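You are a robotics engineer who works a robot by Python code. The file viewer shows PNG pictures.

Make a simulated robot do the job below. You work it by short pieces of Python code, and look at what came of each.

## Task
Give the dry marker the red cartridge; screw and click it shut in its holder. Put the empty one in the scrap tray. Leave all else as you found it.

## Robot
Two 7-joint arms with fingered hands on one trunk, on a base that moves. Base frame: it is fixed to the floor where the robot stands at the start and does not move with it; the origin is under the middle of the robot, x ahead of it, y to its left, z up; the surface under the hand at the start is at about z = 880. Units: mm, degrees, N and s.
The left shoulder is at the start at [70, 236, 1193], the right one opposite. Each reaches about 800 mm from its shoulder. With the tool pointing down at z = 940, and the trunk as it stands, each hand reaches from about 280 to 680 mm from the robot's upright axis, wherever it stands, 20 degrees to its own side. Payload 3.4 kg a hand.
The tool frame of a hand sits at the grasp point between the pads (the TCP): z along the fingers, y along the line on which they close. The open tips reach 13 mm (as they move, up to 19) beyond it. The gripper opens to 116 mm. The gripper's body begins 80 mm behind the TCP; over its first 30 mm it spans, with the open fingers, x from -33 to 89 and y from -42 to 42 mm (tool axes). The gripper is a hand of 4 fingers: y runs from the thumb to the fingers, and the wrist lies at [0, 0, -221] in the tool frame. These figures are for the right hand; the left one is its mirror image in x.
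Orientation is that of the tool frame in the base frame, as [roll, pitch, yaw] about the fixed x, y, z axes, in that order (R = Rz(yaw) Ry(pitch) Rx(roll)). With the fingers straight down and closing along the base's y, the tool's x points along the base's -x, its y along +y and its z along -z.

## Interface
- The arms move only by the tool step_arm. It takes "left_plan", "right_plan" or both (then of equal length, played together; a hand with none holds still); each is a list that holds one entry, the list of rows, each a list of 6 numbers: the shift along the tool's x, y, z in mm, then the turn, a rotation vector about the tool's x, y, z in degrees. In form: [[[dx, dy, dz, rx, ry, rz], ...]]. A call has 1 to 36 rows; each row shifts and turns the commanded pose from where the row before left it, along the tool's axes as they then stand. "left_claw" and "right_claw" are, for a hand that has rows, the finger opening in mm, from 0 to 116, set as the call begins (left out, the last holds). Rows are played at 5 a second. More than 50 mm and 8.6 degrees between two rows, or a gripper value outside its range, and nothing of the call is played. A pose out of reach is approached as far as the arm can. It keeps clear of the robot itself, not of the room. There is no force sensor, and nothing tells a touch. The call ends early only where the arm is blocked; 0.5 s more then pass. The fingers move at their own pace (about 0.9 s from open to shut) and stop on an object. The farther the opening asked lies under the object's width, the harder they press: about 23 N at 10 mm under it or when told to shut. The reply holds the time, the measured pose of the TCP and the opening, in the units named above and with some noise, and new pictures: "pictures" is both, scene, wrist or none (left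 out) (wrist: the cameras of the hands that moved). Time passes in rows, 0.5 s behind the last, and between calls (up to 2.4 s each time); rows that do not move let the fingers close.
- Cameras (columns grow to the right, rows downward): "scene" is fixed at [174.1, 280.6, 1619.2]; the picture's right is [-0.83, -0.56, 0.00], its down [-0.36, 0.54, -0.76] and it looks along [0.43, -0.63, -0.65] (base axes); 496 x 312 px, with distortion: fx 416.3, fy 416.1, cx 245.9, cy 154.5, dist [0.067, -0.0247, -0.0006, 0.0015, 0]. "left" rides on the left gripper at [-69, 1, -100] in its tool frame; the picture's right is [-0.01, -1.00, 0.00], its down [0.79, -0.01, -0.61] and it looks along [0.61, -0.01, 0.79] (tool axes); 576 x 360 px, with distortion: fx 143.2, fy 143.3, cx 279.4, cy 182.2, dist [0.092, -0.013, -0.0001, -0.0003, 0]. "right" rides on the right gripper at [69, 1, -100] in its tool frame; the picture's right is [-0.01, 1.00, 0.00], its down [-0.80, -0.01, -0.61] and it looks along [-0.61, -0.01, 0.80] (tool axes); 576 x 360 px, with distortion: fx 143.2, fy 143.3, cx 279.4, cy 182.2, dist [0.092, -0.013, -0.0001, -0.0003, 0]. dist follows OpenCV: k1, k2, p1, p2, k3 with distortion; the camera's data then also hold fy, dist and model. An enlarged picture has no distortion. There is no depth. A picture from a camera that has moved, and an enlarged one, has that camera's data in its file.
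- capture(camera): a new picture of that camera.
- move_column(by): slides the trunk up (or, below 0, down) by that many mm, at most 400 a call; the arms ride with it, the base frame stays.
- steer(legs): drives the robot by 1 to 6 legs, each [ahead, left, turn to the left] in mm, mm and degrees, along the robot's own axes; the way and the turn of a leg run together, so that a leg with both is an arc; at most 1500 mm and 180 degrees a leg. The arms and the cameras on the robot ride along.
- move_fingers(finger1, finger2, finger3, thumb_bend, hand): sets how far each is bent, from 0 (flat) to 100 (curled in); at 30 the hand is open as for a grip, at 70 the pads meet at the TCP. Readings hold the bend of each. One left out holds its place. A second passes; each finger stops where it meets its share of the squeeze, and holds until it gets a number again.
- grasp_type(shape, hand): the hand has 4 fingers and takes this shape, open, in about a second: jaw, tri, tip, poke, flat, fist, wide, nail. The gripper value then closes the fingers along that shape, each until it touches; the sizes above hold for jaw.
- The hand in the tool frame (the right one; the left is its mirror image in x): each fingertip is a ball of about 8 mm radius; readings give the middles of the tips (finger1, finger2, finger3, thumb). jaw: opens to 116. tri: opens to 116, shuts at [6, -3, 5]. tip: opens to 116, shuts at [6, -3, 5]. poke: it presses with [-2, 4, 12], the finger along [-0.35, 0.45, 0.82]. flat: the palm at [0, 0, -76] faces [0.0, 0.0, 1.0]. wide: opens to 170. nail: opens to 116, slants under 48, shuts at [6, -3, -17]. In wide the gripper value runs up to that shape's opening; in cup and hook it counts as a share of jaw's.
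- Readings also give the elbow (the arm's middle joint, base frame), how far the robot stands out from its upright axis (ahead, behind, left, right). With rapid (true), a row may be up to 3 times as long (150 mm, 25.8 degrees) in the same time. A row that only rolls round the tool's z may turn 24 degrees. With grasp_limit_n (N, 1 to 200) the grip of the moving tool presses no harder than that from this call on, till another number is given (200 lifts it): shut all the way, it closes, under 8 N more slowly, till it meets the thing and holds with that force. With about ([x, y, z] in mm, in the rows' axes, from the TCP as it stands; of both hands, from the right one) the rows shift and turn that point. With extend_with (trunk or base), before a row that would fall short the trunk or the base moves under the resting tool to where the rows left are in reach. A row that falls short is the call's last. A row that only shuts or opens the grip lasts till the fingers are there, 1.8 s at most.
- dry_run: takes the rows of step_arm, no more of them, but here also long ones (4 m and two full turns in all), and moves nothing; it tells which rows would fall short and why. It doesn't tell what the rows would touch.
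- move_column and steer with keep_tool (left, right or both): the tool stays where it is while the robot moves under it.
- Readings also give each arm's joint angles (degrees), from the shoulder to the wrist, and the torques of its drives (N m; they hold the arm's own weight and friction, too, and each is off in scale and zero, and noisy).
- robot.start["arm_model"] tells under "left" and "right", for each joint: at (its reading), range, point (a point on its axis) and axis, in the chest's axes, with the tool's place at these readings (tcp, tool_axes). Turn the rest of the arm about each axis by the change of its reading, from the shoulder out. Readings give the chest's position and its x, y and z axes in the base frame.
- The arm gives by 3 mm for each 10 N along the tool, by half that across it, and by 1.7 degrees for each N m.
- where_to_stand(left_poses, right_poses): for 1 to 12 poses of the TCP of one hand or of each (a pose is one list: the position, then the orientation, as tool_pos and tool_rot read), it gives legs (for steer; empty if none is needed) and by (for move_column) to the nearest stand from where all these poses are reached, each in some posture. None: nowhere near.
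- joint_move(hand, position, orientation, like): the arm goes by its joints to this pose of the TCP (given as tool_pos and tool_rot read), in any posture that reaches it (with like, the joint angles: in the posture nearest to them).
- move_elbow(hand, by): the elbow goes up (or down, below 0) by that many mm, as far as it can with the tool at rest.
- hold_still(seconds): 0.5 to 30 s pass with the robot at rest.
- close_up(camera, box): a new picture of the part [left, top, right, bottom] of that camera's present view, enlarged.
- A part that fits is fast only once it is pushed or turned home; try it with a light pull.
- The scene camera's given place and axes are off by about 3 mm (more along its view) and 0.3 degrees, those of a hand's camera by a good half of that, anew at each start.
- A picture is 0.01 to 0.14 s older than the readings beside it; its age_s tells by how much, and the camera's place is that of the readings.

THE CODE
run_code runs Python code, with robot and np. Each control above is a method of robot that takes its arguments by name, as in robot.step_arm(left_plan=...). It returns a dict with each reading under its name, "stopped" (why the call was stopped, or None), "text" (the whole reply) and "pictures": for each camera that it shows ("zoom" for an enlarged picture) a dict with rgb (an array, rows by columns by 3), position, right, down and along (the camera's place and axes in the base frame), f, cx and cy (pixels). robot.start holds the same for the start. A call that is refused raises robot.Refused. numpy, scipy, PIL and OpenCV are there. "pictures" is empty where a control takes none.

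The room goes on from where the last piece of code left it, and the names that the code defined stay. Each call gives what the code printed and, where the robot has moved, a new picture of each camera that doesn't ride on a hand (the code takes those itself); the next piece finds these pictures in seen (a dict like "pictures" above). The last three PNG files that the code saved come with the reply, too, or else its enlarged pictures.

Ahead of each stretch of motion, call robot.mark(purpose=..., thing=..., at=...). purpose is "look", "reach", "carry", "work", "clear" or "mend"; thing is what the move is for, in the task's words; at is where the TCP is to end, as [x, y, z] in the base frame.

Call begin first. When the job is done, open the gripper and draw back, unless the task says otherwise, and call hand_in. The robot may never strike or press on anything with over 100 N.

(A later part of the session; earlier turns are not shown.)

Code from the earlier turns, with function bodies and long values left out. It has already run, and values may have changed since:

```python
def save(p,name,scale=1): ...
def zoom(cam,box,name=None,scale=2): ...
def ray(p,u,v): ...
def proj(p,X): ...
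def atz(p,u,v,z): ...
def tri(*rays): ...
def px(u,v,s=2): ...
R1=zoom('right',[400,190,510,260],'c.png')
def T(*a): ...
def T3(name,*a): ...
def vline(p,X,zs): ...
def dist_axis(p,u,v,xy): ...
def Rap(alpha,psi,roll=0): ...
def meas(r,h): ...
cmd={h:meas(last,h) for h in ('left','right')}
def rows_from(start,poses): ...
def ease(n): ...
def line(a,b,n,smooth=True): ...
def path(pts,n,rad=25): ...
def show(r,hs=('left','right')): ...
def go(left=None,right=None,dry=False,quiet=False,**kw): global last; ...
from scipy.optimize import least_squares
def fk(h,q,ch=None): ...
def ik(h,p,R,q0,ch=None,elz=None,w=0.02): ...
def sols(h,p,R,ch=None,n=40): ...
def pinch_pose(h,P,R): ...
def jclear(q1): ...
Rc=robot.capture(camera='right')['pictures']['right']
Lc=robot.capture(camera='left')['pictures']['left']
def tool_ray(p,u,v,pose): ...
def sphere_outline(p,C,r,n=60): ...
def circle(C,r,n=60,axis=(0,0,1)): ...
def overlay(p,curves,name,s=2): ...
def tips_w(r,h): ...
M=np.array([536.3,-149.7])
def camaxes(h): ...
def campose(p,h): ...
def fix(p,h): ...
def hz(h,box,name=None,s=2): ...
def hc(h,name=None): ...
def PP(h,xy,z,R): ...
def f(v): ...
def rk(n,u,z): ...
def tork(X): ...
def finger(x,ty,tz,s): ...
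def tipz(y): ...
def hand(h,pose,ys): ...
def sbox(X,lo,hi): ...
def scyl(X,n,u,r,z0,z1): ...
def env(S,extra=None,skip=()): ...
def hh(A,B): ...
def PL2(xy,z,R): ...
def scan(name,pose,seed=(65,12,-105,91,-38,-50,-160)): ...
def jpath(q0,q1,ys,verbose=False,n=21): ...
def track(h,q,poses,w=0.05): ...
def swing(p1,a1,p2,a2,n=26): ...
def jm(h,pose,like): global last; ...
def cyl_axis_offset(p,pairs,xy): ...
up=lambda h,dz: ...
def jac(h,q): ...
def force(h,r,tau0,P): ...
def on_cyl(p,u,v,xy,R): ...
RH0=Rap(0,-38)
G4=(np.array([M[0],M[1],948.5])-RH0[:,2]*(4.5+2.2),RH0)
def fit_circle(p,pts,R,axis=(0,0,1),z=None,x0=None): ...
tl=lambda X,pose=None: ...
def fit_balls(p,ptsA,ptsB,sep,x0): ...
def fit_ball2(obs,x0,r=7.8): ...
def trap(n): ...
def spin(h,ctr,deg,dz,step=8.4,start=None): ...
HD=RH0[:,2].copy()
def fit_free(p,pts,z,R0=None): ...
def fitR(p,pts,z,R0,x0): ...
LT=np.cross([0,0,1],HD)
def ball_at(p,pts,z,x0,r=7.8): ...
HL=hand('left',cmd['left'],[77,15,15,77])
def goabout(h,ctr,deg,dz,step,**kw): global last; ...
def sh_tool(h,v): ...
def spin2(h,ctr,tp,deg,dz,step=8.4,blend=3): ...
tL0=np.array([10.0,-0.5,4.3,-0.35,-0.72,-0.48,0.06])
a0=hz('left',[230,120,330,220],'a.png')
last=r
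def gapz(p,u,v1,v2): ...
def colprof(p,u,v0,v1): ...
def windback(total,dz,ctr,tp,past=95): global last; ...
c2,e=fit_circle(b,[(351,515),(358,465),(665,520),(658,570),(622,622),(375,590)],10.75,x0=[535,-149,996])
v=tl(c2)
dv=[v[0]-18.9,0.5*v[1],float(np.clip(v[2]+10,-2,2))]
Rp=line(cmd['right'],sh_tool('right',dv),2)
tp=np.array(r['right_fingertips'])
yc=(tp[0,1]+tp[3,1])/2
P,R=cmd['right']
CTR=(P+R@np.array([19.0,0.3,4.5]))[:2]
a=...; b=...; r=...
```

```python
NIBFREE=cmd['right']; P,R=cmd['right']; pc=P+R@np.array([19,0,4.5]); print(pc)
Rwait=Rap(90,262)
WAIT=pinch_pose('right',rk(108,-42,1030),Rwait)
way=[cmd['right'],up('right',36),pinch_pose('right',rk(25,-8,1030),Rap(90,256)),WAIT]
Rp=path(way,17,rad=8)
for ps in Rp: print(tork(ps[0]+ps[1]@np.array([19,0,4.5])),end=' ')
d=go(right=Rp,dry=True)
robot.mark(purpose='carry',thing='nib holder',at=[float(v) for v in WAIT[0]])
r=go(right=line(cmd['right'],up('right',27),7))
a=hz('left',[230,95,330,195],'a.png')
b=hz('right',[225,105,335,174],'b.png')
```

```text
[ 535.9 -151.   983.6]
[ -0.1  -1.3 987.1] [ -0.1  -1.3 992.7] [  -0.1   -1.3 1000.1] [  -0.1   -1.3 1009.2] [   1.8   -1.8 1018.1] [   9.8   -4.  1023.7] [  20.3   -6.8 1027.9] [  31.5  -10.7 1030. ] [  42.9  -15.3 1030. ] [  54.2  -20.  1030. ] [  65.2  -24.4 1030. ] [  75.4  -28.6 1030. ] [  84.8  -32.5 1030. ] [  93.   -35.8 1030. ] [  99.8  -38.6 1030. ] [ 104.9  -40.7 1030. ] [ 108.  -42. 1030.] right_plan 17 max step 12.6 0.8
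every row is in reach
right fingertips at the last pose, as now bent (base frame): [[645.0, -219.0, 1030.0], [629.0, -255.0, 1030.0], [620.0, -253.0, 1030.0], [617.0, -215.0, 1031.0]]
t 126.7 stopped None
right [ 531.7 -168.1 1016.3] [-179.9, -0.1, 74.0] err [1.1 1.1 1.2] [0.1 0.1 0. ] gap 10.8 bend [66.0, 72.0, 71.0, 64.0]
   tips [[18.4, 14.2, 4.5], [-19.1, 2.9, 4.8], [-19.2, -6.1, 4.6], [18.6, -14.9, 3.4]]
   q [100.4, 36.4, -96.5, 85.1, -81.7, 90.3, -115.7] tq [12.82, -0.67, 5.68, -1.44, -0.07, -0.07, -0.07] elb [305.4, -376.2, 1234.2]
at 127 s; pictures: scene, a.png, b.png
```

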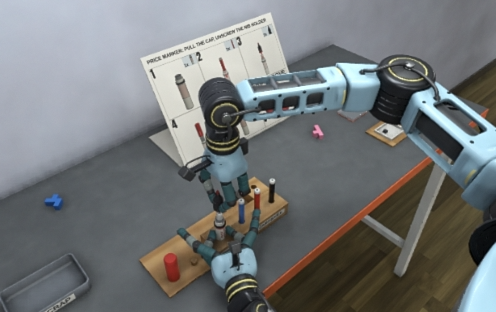

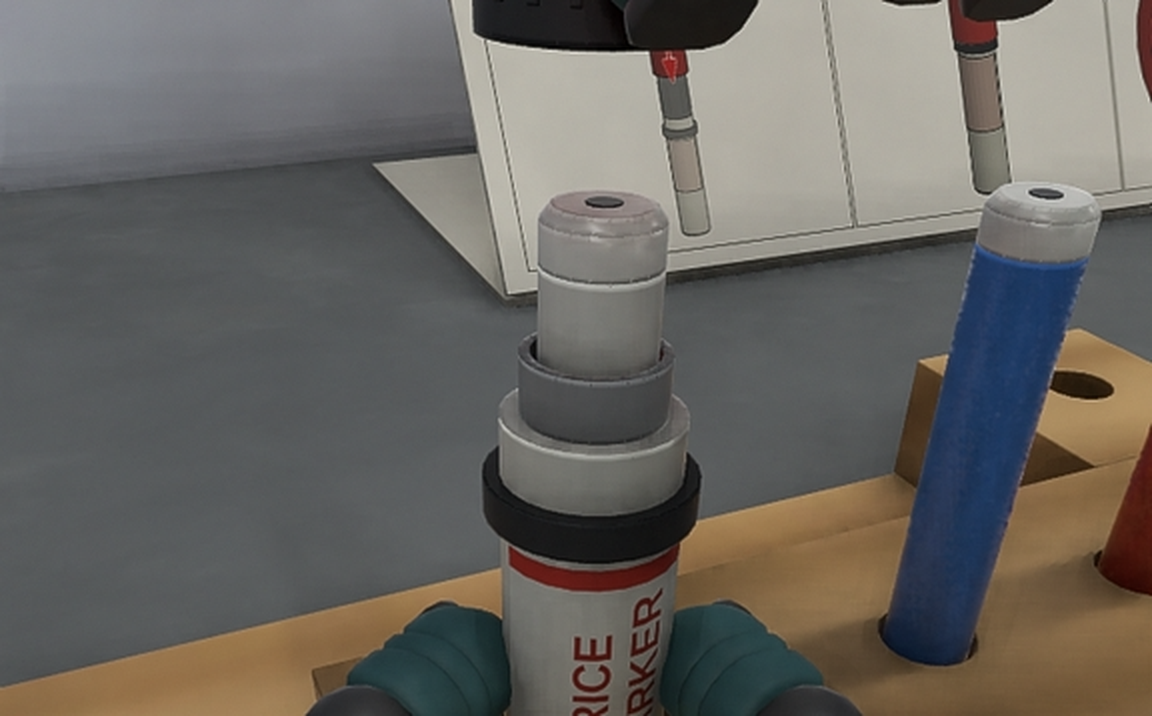

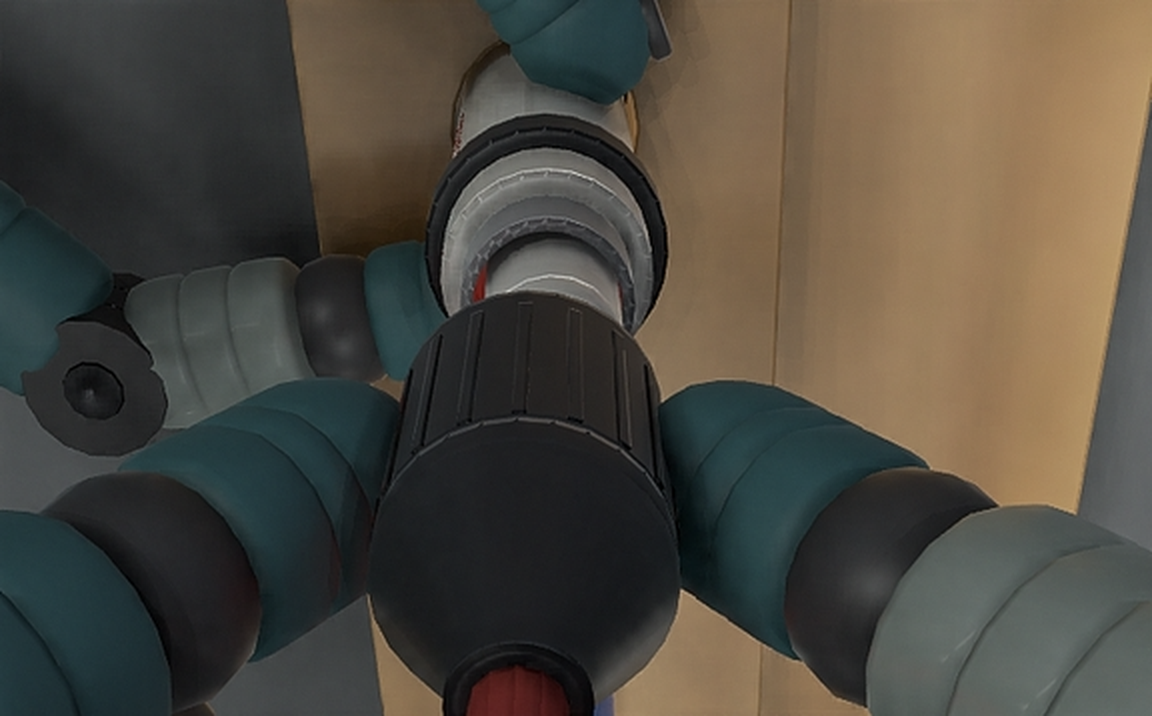

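```python
AX=[535.3,-150.6]
cyl_axis_offset(a,[((537,240),(669,240)),((518,360),(676,360)),((530,350),(664,350)),((483,480),(702,480))],M)
for nm,(u,v),R_ in [('cart top',(603,221),5.0),('collar',(602,284),6.5),('neck top',(596,384),8.3),('shoulder',(594,455),10.8),('ring top',(592,522),12.9),('ring bot',(592,562),12.9)]:
    print(nm,on_cyl(a,u,v,AX,R_))
print(a['tool'][0],cmd['left'][0])
ZE=980.5
EP=(G4[0]+np.array([0,0,ZE-929.5])+0.3*HD-0.8*LT,RH0)
Rp=path([cmd['right'],pinch_pose('right',rk(25,-8,1024),Rap(90,256)),WAIT],11,rad=12)
Lp=[cmd['left']]*5+line(cmd['left'],EP,9)
for i,ps in enumerate(Lp): print(hh(hand('left',ps,[60,26,26,60] if i<4 else [26]*4),hand('right',Rp[min(i,10)],[15,6,6,15])),end=' ')
d=go(Lp,Rp,dry=True)
```

```text
lateral -1.37 dia 12.94 z 983.9 984.2
  lateral -1.05 dia 16.61 z 971.6 972.0
  lateral -1.03 dia 14.01 z 972.6 973.0
  lateral -0.84 dia 24.74 z 957.5 958.2
cart top [ 531.5 -147.4  987.3]
collar [ 530.3 -146.5  982. ]
neck top [ 529.1 -145.1  972.7]
shoulder [ 527.2 -143.5  966.2]
ring top [ 525.6 -142.1  959.6]
ring bot [ 525.5 -142.2  954.7]
[ 532.8 -146.1  948.5] [ 531.  -145.6  948.5]
35.4 41.9 50.9 60.9 55.5 63.0 70.7 77.0 81.2 81.7 80.5 76.5 73.6 72.1 left_plan 14 max step 7.8 0.0
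right_plan 14 max step 15.2 1.0
every row is in reach
left fingertips at the last pose, as now bent (base frame): [[578.0, -84.0, 1018.0], [543.0, -137.0, 980.0], [524.0, -163.0, 980.0], [482.0, -207.0, 1018.0]]
right fingertips at the last pose, as now bent (base frame): [[645.0, -219.0, 1030.0], [629.0, -255.0, 1030.0], [620.0, -253.0, 1030.0], [617.0, -215.0, 1031.0]]
at 127 s; pictures: scene
```

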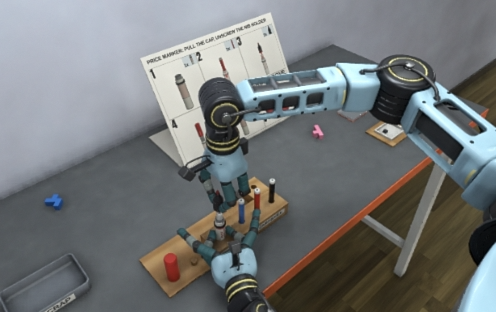

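```python
ZE=978.5
EP=(G4[0]+np.array([0,0,ZE-929.5])+1.0*HD-0.8*LT,RH0)
Lp=[cmd['left']]*5+line(cmd['left'],EP,9)
robot.mark(purpose='reach',thing='empty cartridge',at=[float(v) for v in EP[0]])
r=go(Lp,Rp,left_claw=37)
a=hz('left',[230,150,330,230],'a.png')
bf=hc('right','c.png')
uv=proj(bf,[535,-150,970]); print(uv)
b=hz('right',[uv[0]-50,uv[1]-31,uv[0]+50,uv[1]+31],'b.png')
```

```text
t 130.2 stopped None
left [ 530.9 -148.1  997. ] [149.4, 89.8, 111.4] err [-0.4 -1.3 -0.5] [ 0.2  0.1 -0. ] gap 36.8 bend [57.0, 57.0, 57.0, 57.0]
   tips [[-18.4, 27.9, 4.8], [19.3, 27.3, 4.3], [18.5, -26.2, 5.1], [-19.1, -26.8, 5.1]]
   q [82.7, 9.6, -118.1, 97.9, -30.3, -59.7, -147.6] tq [10.16, 0.07, 4.71, -0.57, -0.81, -0.45, 0.07] elb [339.8, 258.6, 1149.0]
right [ 629.4 -235.1 1034.7] [-180.0, -0.1, 81.9] err [1.3 0.6 0.2] [ 0.1 -0.  -0.1] gap 10.9 bend [66.0, 72.0, 71.0, 64.0]
   tips [[18.4, 14.2, 4.5], [-19.1, 2.9, 4.8], [-19.2, -6.1, 4.6], [17.5, -14.5, 3.6]]
   q [98.7, 22.1, -95.6, 42.5, -82.8, 94.3, -151.6] tq [15.05, -0.68, 3.75, -1.25, -0.09, -0.06, -0.08] elb [332.0, -313.5, 1229.6]
[153.7  63.5]
at 130 s; pictures: scene, a.png, c.png, b.png
```

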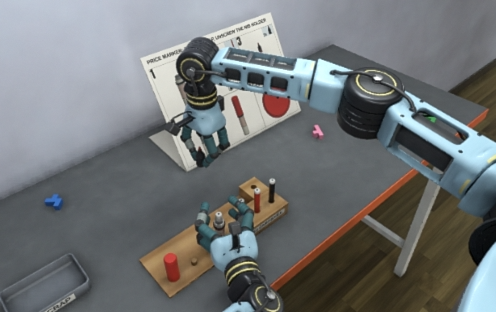

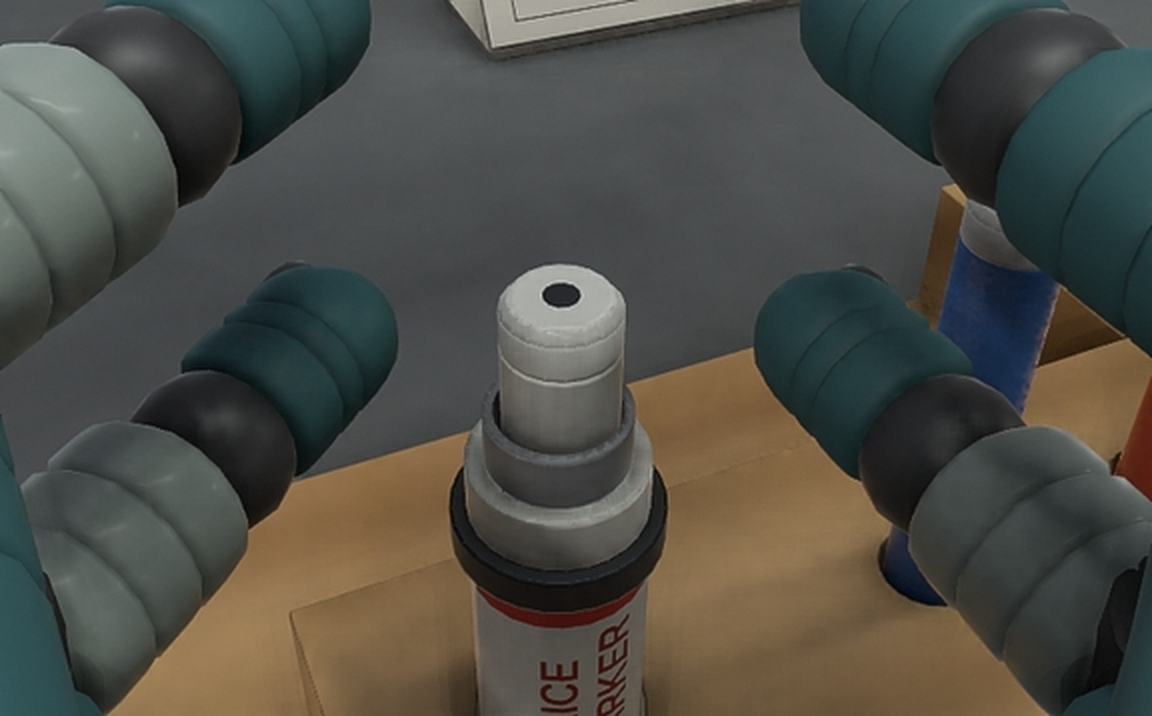

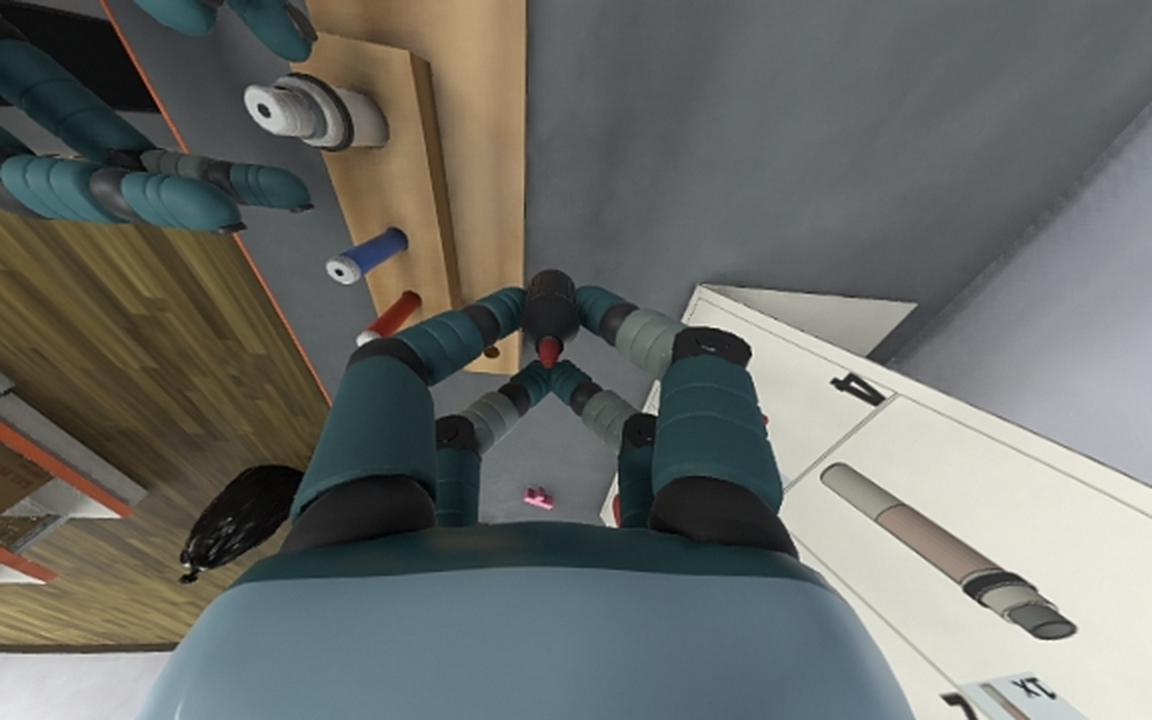

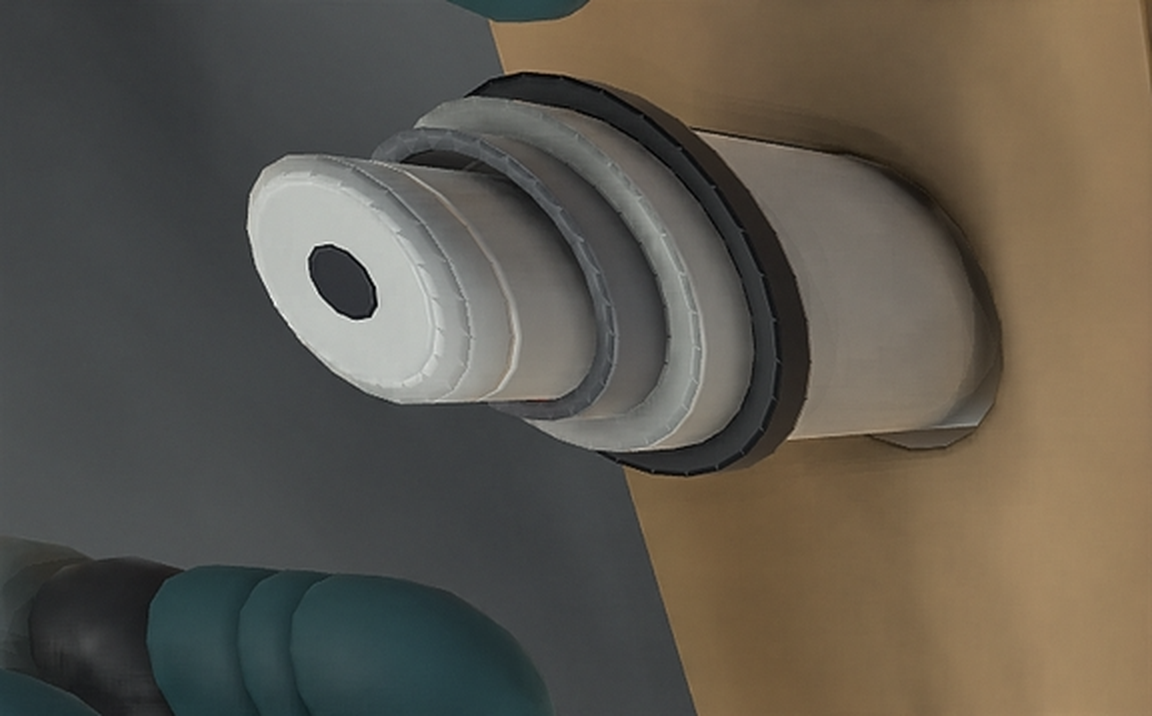

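```python
b2=hz('right',[95,0,200,115],'a.png')
X,e=T((a,561,294),(b,343,282)); print('top',X,e,tl(X,a['tool']))
```

```text
top [ 533.2 -146.5  987.2] [0.8, 0.8] [10.4  2.4  1.8]
at 130 s; pictures: a.png
```

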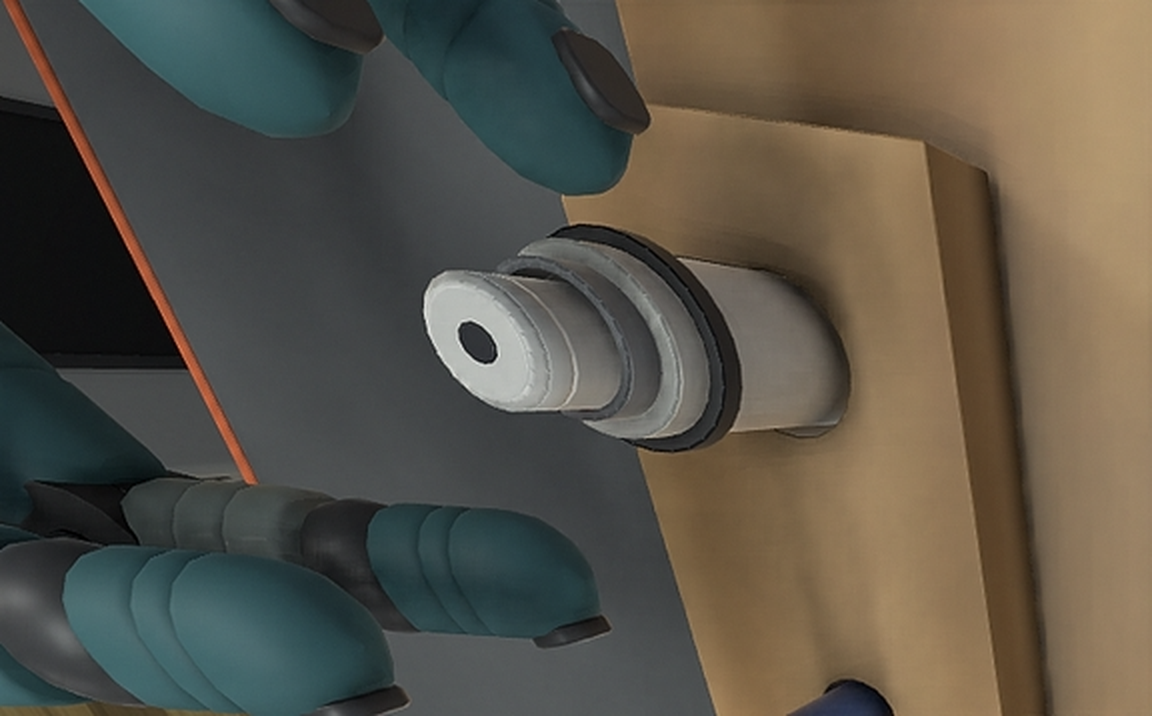

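```python
PLt,RLt=a['tool']
cA=fit_ball2([(a,[(318,266),(365,278),(392,310),(398,345),(385,385)]),(b2,[(500,165),(540,188),(580,194),(615,185),(630,155)])],PLt+RLt@np.array([19,27,5]))
cB=fit_ball2([(a,[(835,269),(788,280),(762,312),(755,345),(770,388)]),(b2,[(500,509),(550,525),(585,560),(598,598)])],PLt+RLt@np.array([19,-27,5]))
ta=lambda X:tl(X,a['tool'])
print(ta(cA[0]),cA[1],ta(cB[0]),cB[1],'mid',ta((cA[0]+cB[0])/2),'cart top',ta(X))
```

```text
[17.6 27.2  3.1] 1.16 [ 17.6 -25.9   3.1] 0.78 mid [17.6  0.7  3.1] cart top [10.4  2.4  1.8]
at 130 s; pictures: none, as the robot has not moved
```

```python
zt=zoom('scene',[0,245,105,312],'a.png')
Lcf=fix(Lc,'left')
robot.mark(purpose='reach',thing='empty cartridge',at=[float(v) for v in sh_tool('left',[0,1.6,-1.0])[0]])
Lp=line(cmd['left'],sh_tool('left',[-0.3,1.6,-1.0]),2)
r=go(Lp+[Lp[-1]]*5,left_claw=0)
a=hz('left',[230,150,330,230],'b.png')
b=hz('right',[95,0,200,115],'c.png')
```

```text
t 133.2 stopped None
left [ 530.8 -144.1  997.4] [156.0, 89.9, 118.1] err [-0.7  0.8 -0.4] [0.1 0.  0.1] gap 0.0 bend [71.0, 68.0, 68.0, 70.0]
   tips [[-19.1, 6.5, 3.9], [18.8, 10.9, 4.0], [18.8, -11.0, 4.1], [-19.2, -1.7, 4.2]]
   q [82.9, 10.2, -118.2, 98.4, -30.6, -59.6, -147.4] tq [10.07, -0.22, 4.6, -0.64, -0.79, -0.45, 0.03] elb [341.2, 257.7, 1147.1]
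at 133 s; pictures: scene, a.png, b.png, c.png
```

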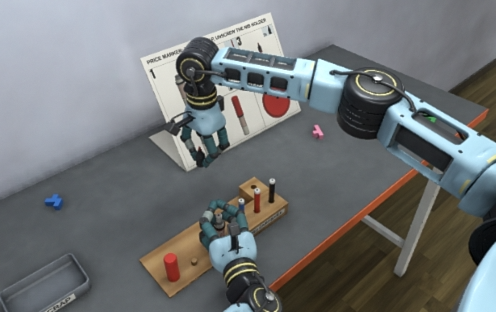

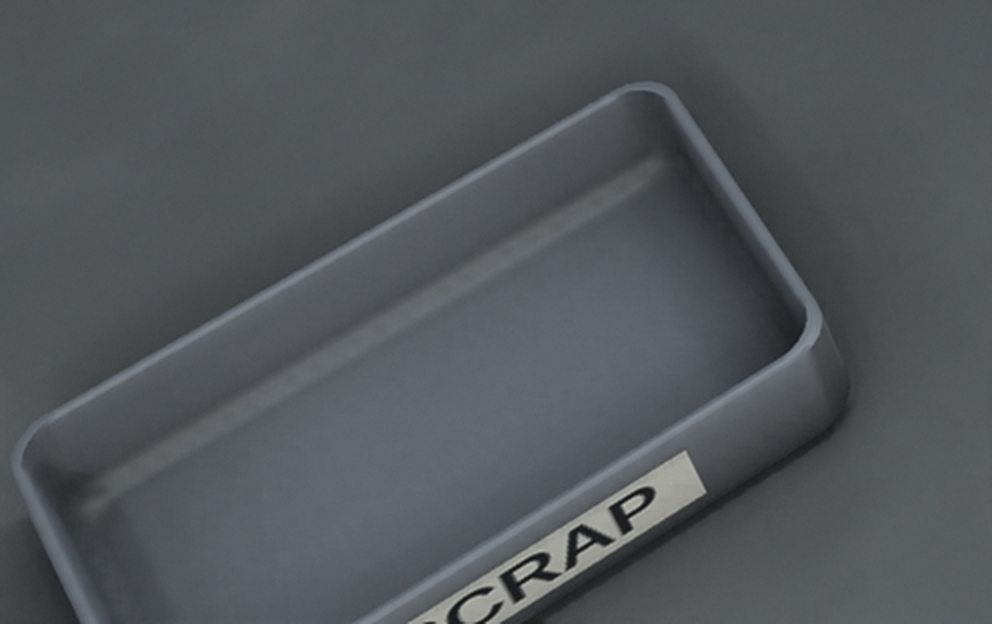

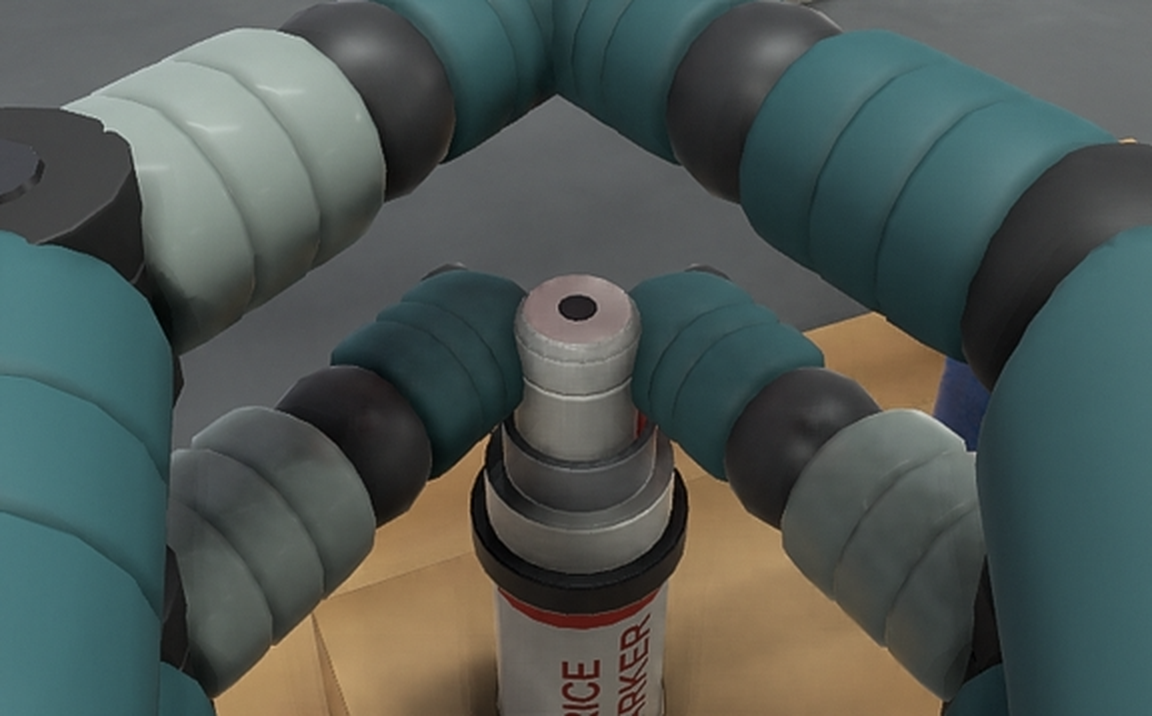

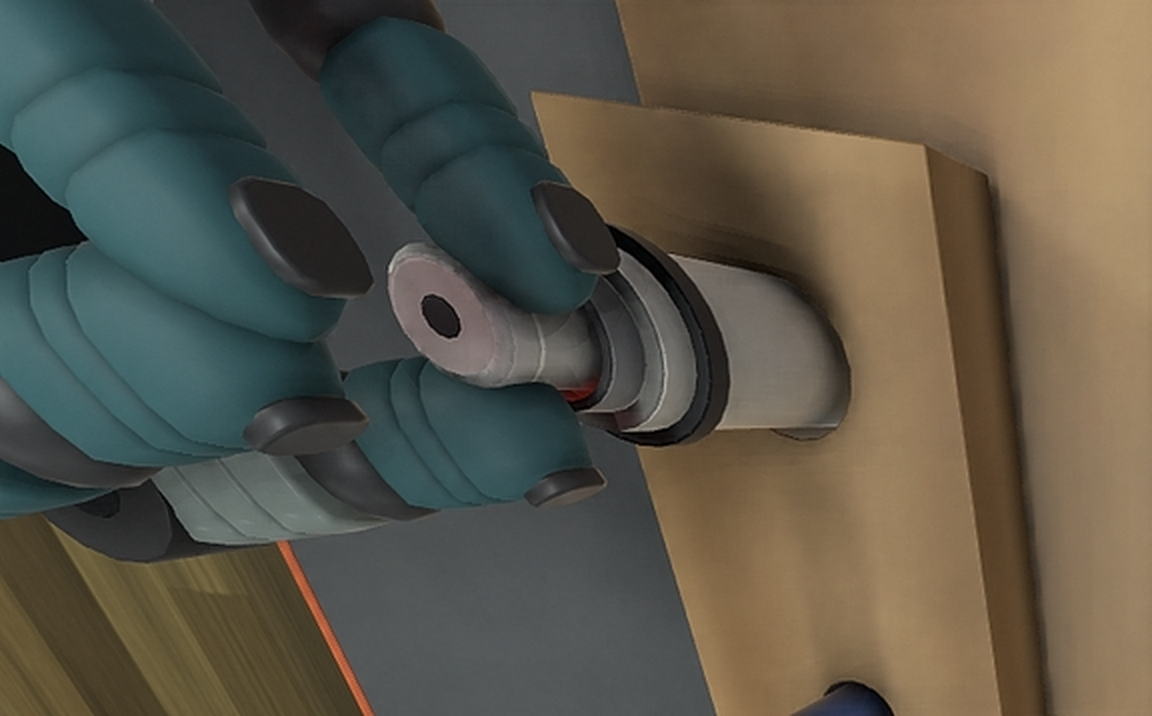

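```python
Rcf=fix(Rc,'right')
for nm,obs in dict(farR=[(zt,655,86),(Lcf,307,173),(R1,333,488)],nearR=[(zt,814,335),(Lcf,284,233),(R1,585,314),(Rcf,809,293)],farL=[(zt,20,445),(Lcf,160,174),(R1,680,547),(Rcf,897,365)],nearL=[(Lcf,108,235),(R1,960,385),(Rcf,961,299)]).items():
    X,e=T(*obs); print(nm,X,tork(X),e)
chest=np.array(last['chest position']); qL=np.array(last['left_joint angles'])
```

```text
farR [763.3  50.  910.3] [171.1 249.3 910.3] [3.41, 1.23, 4.32]
nearR [681.1  71.4 907.5] [ 86.1 249.9 907.5] [1.47, 3.81, 6.83, 8.0]
farL [799.8 178.  909. ] [175.1 382.3 909. ] [4.28, 2.65, 3.38, 1.68]
nearL [721.1 204.  907.9] [ 92.4 388.2 907.9] [2.27, 1.95, 0.66]
at 133 s; pictures: none, as the robot has not moved
```

```python
def trayd(S):
    X=tork(S[:,:3]); n0,n1,u0,u1=88,175,249,387
    D=[sbox(X,[n0,u0,880],[n1,u1,883]),sbox(X,[n0-1,u0,880],[n0+5,u1,910]),sbox(X,[n1-5,u0,880],[n1+1,u1,910]),sbox(X,[n0,u0-1,880],[n1,u0+6,910]),sbox(X,[n0,u1-6,880],[n1,u1+1,910]),X[:,2]-880]
    return float((np.min(D,0)-S[:,3]).min())
def cart(pose):
    P,R=pose; return np.array([[*(P+R@np.array([19+s,0,4.5])),6.6] for s in np.linspace(-2,84,8)])
res=[]
for al in (35,42,50,57):
  for ro in (-60,-70,-80,-90):
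    for psi in (-20,-10,0):
      R=Rap(al,psi,ro)
      for n0 in (135,145):
        for zc in np.arange(895,945,3.):
            c=rk(n0,318,zc); pose=(c-R@np.array([19+41,0,4.5]),R)
            if trayd(hand('left',pose,[19,19,19,19]))>6 and trayd(cart(pose))>4: break
        else: continue
        res.append((zc,al,ro,psi,n0,pose))
res.sort(key=lambda r:r[0]); out=[]
for zc,al,ro,psi,n0,pose in res[:60]:
    q,e,el=ik('left',*pose,np.array([90,22,-110,60,70,-35,-160.]))
    if e<0.5: print(zc,al,ro,psi,n0,pose[0],q,el,'low end',cart(pose)[-1,2].round())
```

```text
916.0 50 -60 0 135 [765.3 177.4 938.7] [  87.2   14.4 -107.    40.6   77.7  -42.  -171.7] [ 342.6  278.5 1172.6] low end 902.0
919.0 42 -60 -10 135 [770.7 173.7 944.3] [  94.    18.2 -125.4   50.    86.7  -23.3 -172. ] [ 339.2  300.4 1196.5] low end 903.0
919.0 42 -60 0 135 [761.9 177.4 944.3] [  89.6   20.5 -112.5   54.8   61.1  -36.1 -151. ] [ 336.9  308.4 1181.6] low end 903.0
919.0 42 -60 0 145 [771.6 175.  944.3] [  88.7   17.7 -112.1   49.2   64.5  -35.1 -155. ] [ 339.9  294.9 1177.2] low end 903.0
919.0 50 -70 0 145 [767.7 179.4 935.6] [  86.3   13.6 -106.    38.4   77.9  -41.8 -163.4] [ 342.8  274.7 1168.6] low end 910.0
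922.0 35 -60 0 135 [758.7 177.4 949.2] [  86.9   25.  -108.6   62.7   40.8  -36.5 -136.5] [ 330.   328.4 1170.9] low end 904.0
922.0 50 -70 0 135 [758.  181.8 938.6] [  88.2   17.4 -107.9   46.    75.6  -42.1 -158.3] [ 340.3  293.1 1177. ] low end 913.0
925.0 35 -60 -10 135 [767.5 174.3 952.2] [  87.4   26.1 -109.6   58.9   53.5  -25.1 -154.5] [ 328.3  333.4 1172.7] low end 907.0
925.0 35 -60 -10 145 [777.2 171.8 952.2] [  87.3   23.2 -110.8   53.9   58.5  -23.5 -158.4] [ 332.7  320.3 1171.8] low end 907.0
925.0 35 -60 0 145 [768.4 175.  952.2] [  87.3   22.5 -109.6   58.5   44.   -34.9 -138.7] [ 333.8  317.  1172.1] low end 907.0
925.0 42 -70 -10 135 [765.2 179.2 943.3] [  87.6   23.5 -108.6   53.    72.2  -29.7 -162.6] [ 332.6  321.4 1173.9] low end 914.0
925.0 42 -70 0 135 [755.6 181.8 943.3] [  89.    23.  -110.3   58.1   57.8  -37.4 -139.8] [ 333.6  319.3 1179.5] low end 914.0
925.0 42 -70 0 145 [765.3 179.4 943.3] [  88.4   20.2 -110.6   53.    61.1  -36.2 -143.1] [ 337.1  306.5 1176.9] low end 914.0
928.0 42 -70 -10 145 [774.9 176.7 946.3] [  86.5   20.8 -106.8   47.6   75.8  -30.  -168. ] [ 336.   308.5 1169.7] low end 917.0
928.0 50 -80 -10 135 [760.5 182.8 938.1] [  85.9   19.7 -102.6   44.3   83.   -39.4 -167.9] [ 337.3  303.2 1168.9] low end 923.0
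928.0 50 -80 0 135 [750.3 184.6 938.1] [  88.9   20.1 -108.2   50.9   73.2  -42.5 -145.2] [ 337.6  305.5 1180. ] low end 923.0
928.0 50 -80 0 145 [760.  182.1 938.1] [  87.6   16.9 -106.9   44.7   75.6  -42.3 -149.4] [ 340.6  290.5 1174.7] low end 923.0
928.0 57 -80 0 135 [751.5 184.6 937.4] [  86.8   13.3 -102.7   36.3   83.2  -49.8 -160.5] [ 343.4  273.1 1172.8] low end 924.0
928.0 57 -80 0 145 [761.2 182.1 937.4] [  84.9    7.3  -99.5   24.7   84.9  -50.2 -167.6] [ 344.9  243.9 1165.2] low end 924.0
931.0 35 -70 -10 135 [762.9 179.6 950.4] [  85.5   28.3 -106.    61.    50.9  -26.5 -145.4] [ 324.1  342.6 1166.3] low end 919.0
931.0 35 -70 0 135 [753.3 181.8 950.4] [  85.3   27.4 -105.1   65.4   38.7  -38.2 -127.7] [ 325.7  338.4 1165.8] low end 919.0
931.0 35 -70 0 145 [763.  179.4 950.4] [  85.5   24.8 -106.    61.1   41.1  -36.5 -129.3] [ 330.  327. 1166.] low end 919.0
931.0 42 -80 -10 135 [759.  183.  941.8] [  87.3   25.7 -107.7   56.2   69.1  -30.3 -150.4] [ 329.2  331.1 1173.4] low end 925.0
931.0 42 -80 0 145 [758.5 182.1 941.8] [  87.6   22.6 -108.3   56.5   57.5  -37.6 -131.5] [ 334.   317.  1174.4] low end 925.0
at 133 s; pictures: none, as the robot has not moved
```

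```python
Rt=Rap(41,-2,-56)
for zc in np.arange(900,945,1.):
    c=rk(135,318,zc); TRAY=(c-Rt@np.array([60,0,4.5]),Rt)
    if trayd(hand('left',TRAY,[19]*4))>6 and trayd(cart(TRAY))>3: break
print(zc,TRAY[0],tork(cart(TRAY)[[0,-1],:3]))
top=up('left',103)
mid=(np.array([640,40,1075.]),Rap(22,-20,-30))
abv=(TRAY[0]+np.array([-6,-3,55]),Rap(39,-3,-54))
Lp1=line(cmd['left'],top,10)
Lp=path([cmd['left'],top,(top[0]+np.array([25,45,3]),Rap(4,-34,-6)),mid,abv,TRAY],33,rad=12)
HR=hand('right',cmd['right'],[15,6,6,15]); tr=track('left',qL,Lp)
for ps,(q,e,el) in zip(Lp,tr):
    H=hand('left',ps,[6,11,11,6]); C=cart(ps); ec=env(C,{'barrel':(0,0,9,900,970),'cap':(1,120,13,880,950)})
    print(ps[0],'tip',tork(C[-1,:3]),'hh',hh(np.vstack([H,C]),HR),'tray',round(trayd(np.vstack([H,C]))),min(ec,key=ec.get),min(ec.values()),q,e)
d=go(Lp,dry=True)
```

```text
915.0 [765.5 174.5 943.3] [[142.9 356.2 933.1]
 [127.1 279.8 896.9]]
[ 531.5 -144.9 1003.3] tip [ -1.7   1.6 900.3] hh 70.6 tray 14 block -21.3 [  83.1    9.9 -117.9   98.1  -29.9  -59.2 -147.6] 0.0
[ 531.5 -144.9 1010.9] tip [ -1.7   1.6 907.9] hh 66.9 tray 21 block -13.7 [  84.1   10.2 -117.4   99.   -28.8  -59.1 -148.3] 0.0
[ 531.5 -144.9 1020.7] tip [ -1.7   1.6 917.7] hh 63.1 tray 31 barrel -13.3 [  85.3   10.7 -116.8  100.2  -27.4  -59.  -149.1] 0.0
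[ 531.5 -144.9 1032.3] tip [ -1.7   1.6 929.3] hh 59.7 tray 43 barrel -13.3 [  86.7   11.2 -116.   101.6  -25.7  -58.9 -150.1] 0.0
[ 531.5 -144.9 1045.8] tip [ -1.7   1.6 942.8] hh 57.7 tray 56 barrel -13.3 [  88.3   11.8 -115.2  103.   -23.6  -58.7 -151.2] 0.0
[ 531.5 -144.9 1060.9] tip [ -1.7   1.6 957.9] hh 58.2 tray 71 barrel -13.3 [  90.2   12.3 -114.2  104.4  -21.3  -58.4 -152.3] 0.0
[ 531.5 -144.9 1077.4] tip [ -1.7   1.6 974.4] hh 57.8 tray 88 barrel -2.2 [  92.3   13.  -113.   105.8  -18.7  -58.1 -153.6] 0.0
[ 532.1 -144.  1094.3] tip [ -1.6   2.6 991.3] hh 57.5 tray 105 barrel 14.7 [  94.4   13.7 -111.8  107.2  -15.9  -57.7 -154.7] 0.0
[ 538.2 -133.  1101.6] tip [ -1.   13.  998.6] hh 62.4 tray 112 barrel 22.3 [  95.6   15.7 -111.1  108.4  -13.3  -57.  -154.8] 0.0
[ 548.  -115.3 1102.8] tip [  0.2  29.6 999.9] hh 71.1 tray 113 barrel 29.7 [  96.3   18.5 -110.6  109.6  -10.7  -55.9 -154.2] 0.0
[ 558.3  -97.  1102.8] tip [   1.4   46.3 1000.4] hh 72.0 tray 114 barrel 41.6 [  96.9   21.3 -110.1  110.4   -7.9  -54.9 -153.6] 0.0
[ 569.3  -78.4 1099.4] tip [  2.8  62.3 998. ] hh 76.9 tray 111 barrel 53.7 [  97.    23.7 -109.6  110.7   -4.7  -54.2 -152.7] 0.0
[ 580.7  -59.4 1095.4] tip [  4.6  78.4 995.7] hh 87.0 tray 109 cap 47.4 [  97.2   26.  -109.1  110.7   -1.2  -53.4 -151.8] 0.0
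[ 592.4  -39.9 1091.4] tip [  6.7  94.7 993.7] hh 101.0 tray 107 cap 39.0 [  97.5   28.2 -108.6  110.3    2.7  -52.3 -151.2] 0.0
[ 604.2  -20.1 1087.4] tip [  9.3 111.2 992.2] hh 112.6 tray 106 cap 35.6 [  97.9   30.3 -108.2  109.6    7.   -51.  -150.8] 0.0
[ 616.1   -0.1 1083.2] tip [ 12.3 127.8 991.2] hh 124.2 tray 105 cap 34.6 [  98.5   32.2 -108.   108.5   11.7  -49.4 -150.8] 0.0
[ 628.1   20.  1079.1] tip [ 15.7 144.4 990.7] hh 136.7 tray 104 cap 37.0 [  99.2   33.9 -107.9  106.9   16.9  -47.8 -151.2] 0.0
[ 640.3   39.4 1074.3] tip [ 20.5 160.5 989.8] hh 148.9 tray 103 cap 44.4 [  99.7   35.1 -107.9  104.7   22.1  -46.2 -151.8] 0.0
[ 654.4   55.9 1065.7] tip [ 30.1 174.1 984.8] hh 161.1 tray 98 cap 53.1 [  99.1   35.2 -107.7  101.7   25.1  -45.5 -151.2] 0.0
[ 668.7   71.6 1056.6] tip [ 40.9 187.2 979.4] hh 174.9 tray 93 cap 64.9 [  98.2   34.9 -107.6   98.1   27.9  -44.9 -150.6] 0.0
[ 682.6   86.9 1047.7] tip [ 51.9 200.3 974.2] hh 190.2 tray 81 cap 78.9 [  97.4   34.4 -107.4   94.3   31.   -44.2 -150.3] 0.0
[ 696.1  101.8 1039. ] tip [ 63.  213.2 969.4] hh 206.5 tray 67 table 82.8 [  96.7   33.7 -107.2   90.2   34.4  -43.4 -150.5] 0.0
[ 709.2  116.1 1030.6] tip [ 74.  225.9 964.9] hh 223.5 tray 54 table 78.3 [  95.9   32.7 -107.    85.8   38.1  -42.6 -151.1] 0.0
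[ 721.7  129.9 1022.6] tip [ 84.9 238.3 960.7] hh 240.7 tray 45 table 74.1 [  95.1   31.6 -106.8   81.1   42.1  -41.8 -152.2] 0.0
[ 733.5  142.9 1015. ] tip [ 95.5 250.3 956.8] hh 253.4 tray 40 table 70.2 [  94.3   30.2 -106.4   76.2   46.3  -41.1 -153.9] 0.0
[ 744.6  155.1 1007.9] tip [105.7 261.8 953.2] hh 264.7 tray 37 table 66.6 [  93.4   28.7 -106.    71.    50.6  -40.5 -156. ] 0.0
[ 754.5  166.  1001. ] tip [115.1 272.3 949.5] hh 275.7 tray 37 table 62.9 [  92.3   27.  -105.3   65.8   54.7  -40.1 -158.5] 0.0
[760.  171.5 990.5] tip [120.5 277.6 941. ] hh 279.4 tray 32 table 54.4 [  91.    25.5 -105.1   62.1   56.7  -39.5 -159.7] 0.0
[761.8 172.7 977.6] tip [122.6 278.5 929. ] hh 279.8 tray 24 table 42.4 [  89.6   24.5 -105.2   60.    56.8  -38.6 -159.5] 0.0
[763.  173.3 966. ] tip [124.1 278.9 918.1] hh 280.3 tray 19 table 31.5 [  88.4   23.6 -105.3   58.1   56.8  -37.8 -159.3] 0.0
[764.1 173.8 956.3] tip [125.4 279.3 909.1] hh 281.0 tray 18 table 22.5 [  87.3   22.7 -105.4   56.5   56.9  -37.1 -159.2] 0.0
[764.9 174.2 948.7] tip [126.4 279.6 901.9] hh 281.8 tray 12 table 15.3 [  86.5   22.  -105.4   55.    57.1  -36.6 -159.2] 0.0
[765.5 174.5 943.3] tip [127.1 279.8 896.9] hh 282.3 tray 7 table 10.3 [  85.9   21.5 -105.5   54.    57.2  -36.2 -159.3] 0.0
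left_plan 33 max step 23.7 5.0
every row is in reach
left fingertips at the last pose, as now bent (base frame): [[773.0, 194.0, 944.0], [755.0, 165.0, 926.0], [767.0, 153.0, 939.0], [777.0, 189.0, 950.0]]
at 133 s; pictures: scene
```

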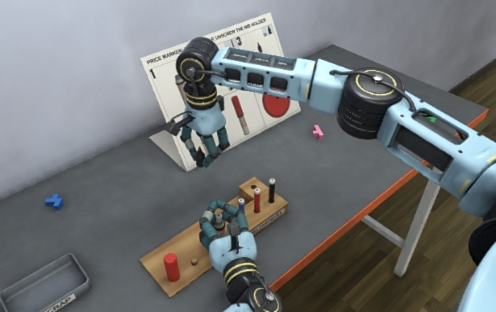

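```python
robot.mark(purpose='carry',thing='empty cartridge',at=[float(v) for v in TRAY[0]])
r=go(line(cmd['left'],up('left',98),11))
a=hz('left',[215,165,345,265],'a.png')
b=hz('right',[40,5,200,115],'b.png')
```

```text
t 136.1 stopped None
left [ 532.  -146.2 1097.6] [155.8, 89.9, 117.7] err [ 0.5 -1.3  1.8] [ 0.1  0.  -0.1] gap 0.0 bend [71.0, 68.0, 68.0, 70.0]
   tips [[-19.1, 6.5, 3.9], [18.8, 10.9, 4.0], [18.8, -11.0, 4.1], [-19.2, -1.7, 4.2]]
   q [96.2, 13.7, -111.9, 108.2, -14.6, -58.1, -154.8] tq [10.24, 0.77, 5.1, -1.95, -0.77, -0.38, 0.02] elb [342.5, 275.8, 1209.5]
at 136 s; pictures: scene, a.png, b.png
```

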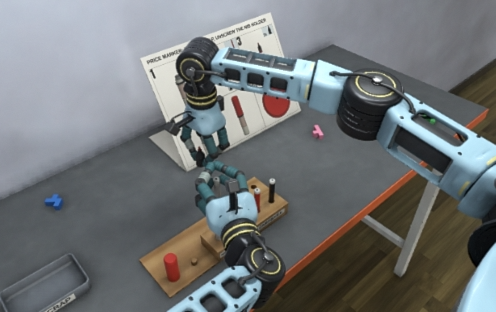

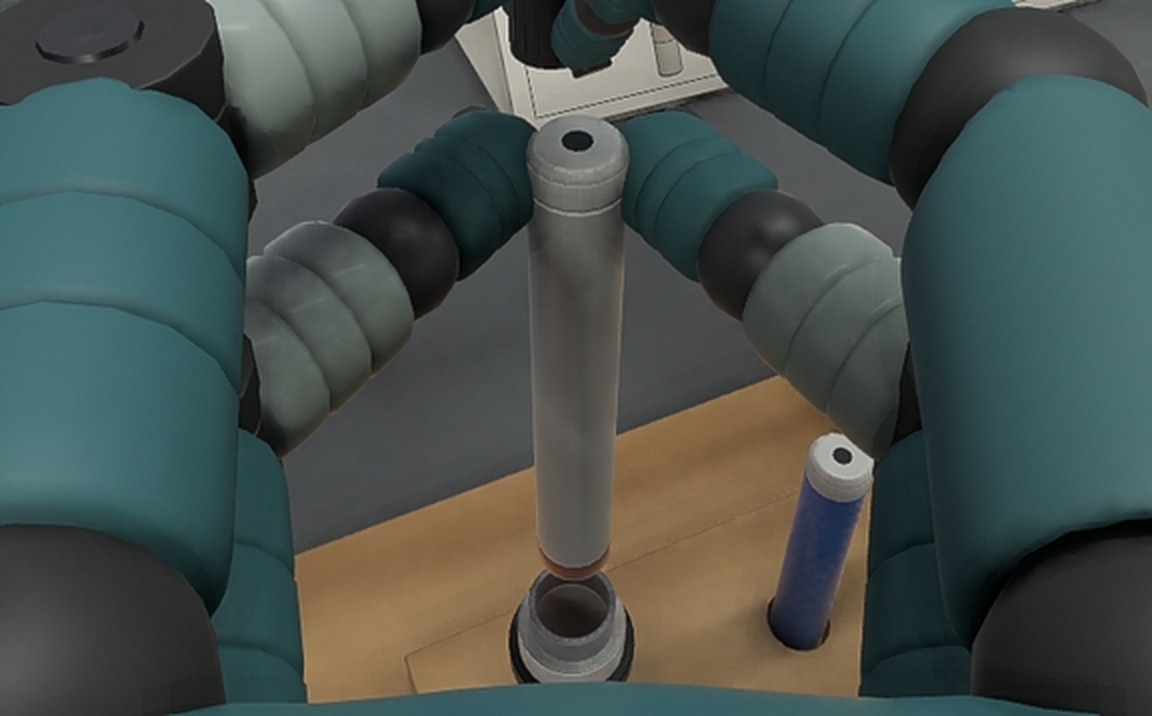

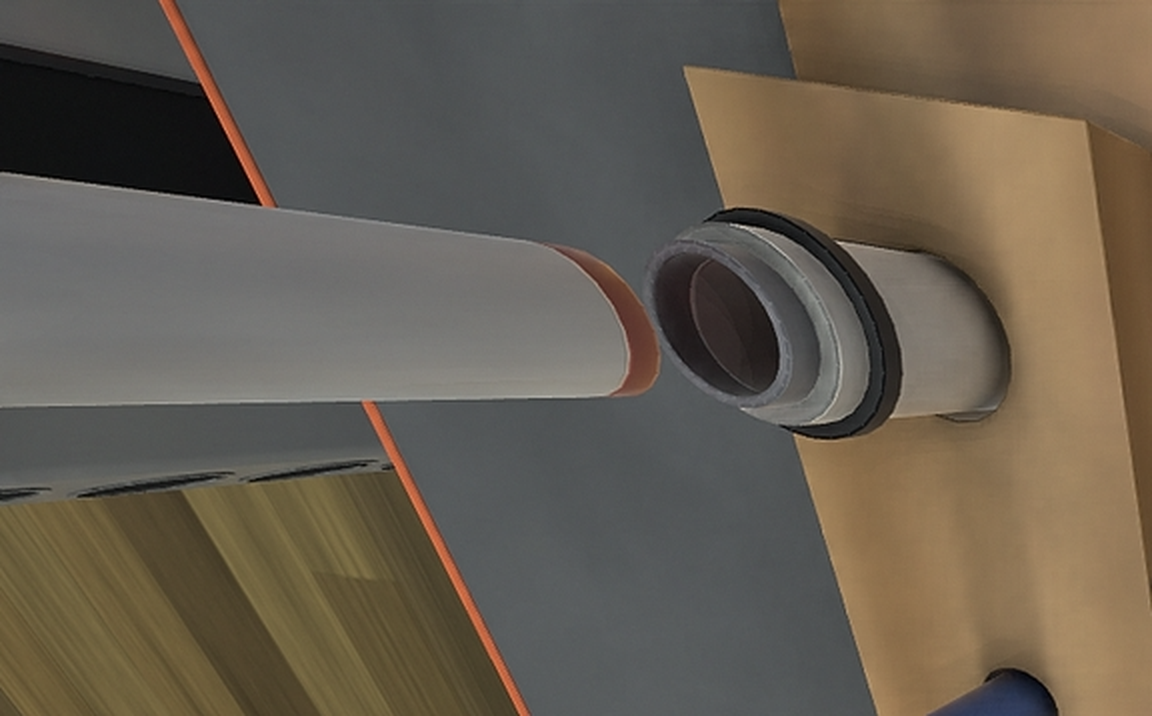

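```python
def fit_circle2(obs,R0,x0,freeR=False):
    def f(c):
        Rr=c[3] if freeR else R0
        return [np.linalg.norm((o+d*(c[2]-o[2])/d[2])[:2]-c[:2])-Rr for p,pts in obs for o,d in [ray(p,*px(u,v)) for u,v in pts]]+[1e-3*(c[3]-R0)]
    s=least_squares(f,[*x0,R0]); return s.x,np.abs(s.fun).max().round(2)
m_,e=fit_circle2([(a,[(536,605),(546,629),(572,639),(598,629),(609,605)]),(b,[(652,285),(665,257),(693,251),(740,280),(775,335),(778,380),(755,397),(710,377),(668,330)])],7.3,[535,-149,970],True); print('mouth',m_,e)
t_,e=fit_circle2([(a,[(539,556),(550,574),(573,581),(596,574),(609,554)]),(b,[(585,251),(625,280),(652,320),(660,360),(650,390)])],6.3,[535,-149,987]); print('tip',t_,e,tl(t_[:3],a['tool']))
top=cmd['left']
Lp=path([cmd['left'],(top[0]+np.array([25,45,7]),Rap(4,-34,-6)),mid,abv,TRAY],25,rad=16)
d=go(Lp,dry=True)
if 'every row' in d['text']:
    r=go(Lp)
    a=hc('left','a.png')
    zt=zoom('scene',[0,200,160,312],'b.png')
    a2=hz('left',[190,130,390,280],'c.png')
```

```text
mouth [ 533.8 -146.4  972.5    7. ] 1.55
tip [ 536.4 -148.9  985.2    6.3] 4.82 [109.7   0.6   5.3]
left_plan 25 max step 25.5 5.3
every row is in reach
left fingertips at the last pose, as now bent (base frame): [[773.0, 194.0, 944.0], [755.0, 165.0, 926.0], [767.0, 153.0, 939.0], [777.0, 189.0, 950.0]]
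t 141.9 stopped None
left [765.  174.9 942.4] [-136.5, 25.0, -116.2] err [-0.5  0.4 -0.9] [ 0.1  0.1 -0.3] gap 0.0 bend [71.0, 68.0, 68.0, 70.0]
   tips [[-19.1, 6.5, 3.9], [18.8, 10.9, 4.0], [18.8, -11.0, 4.1], [-19.2, -1.7, 4.2]]
   q [87.3, 22.3, -106.5, 55.6, 57.7, -36.3, -158.8] tq [13.16, 0.08, 3.73, -2.68, -0.36, 0.41, 0.01] elb [332.8, 316.7, 1170.9]
at 142 s; pictures: scene, a.png, b.png, c.png
```

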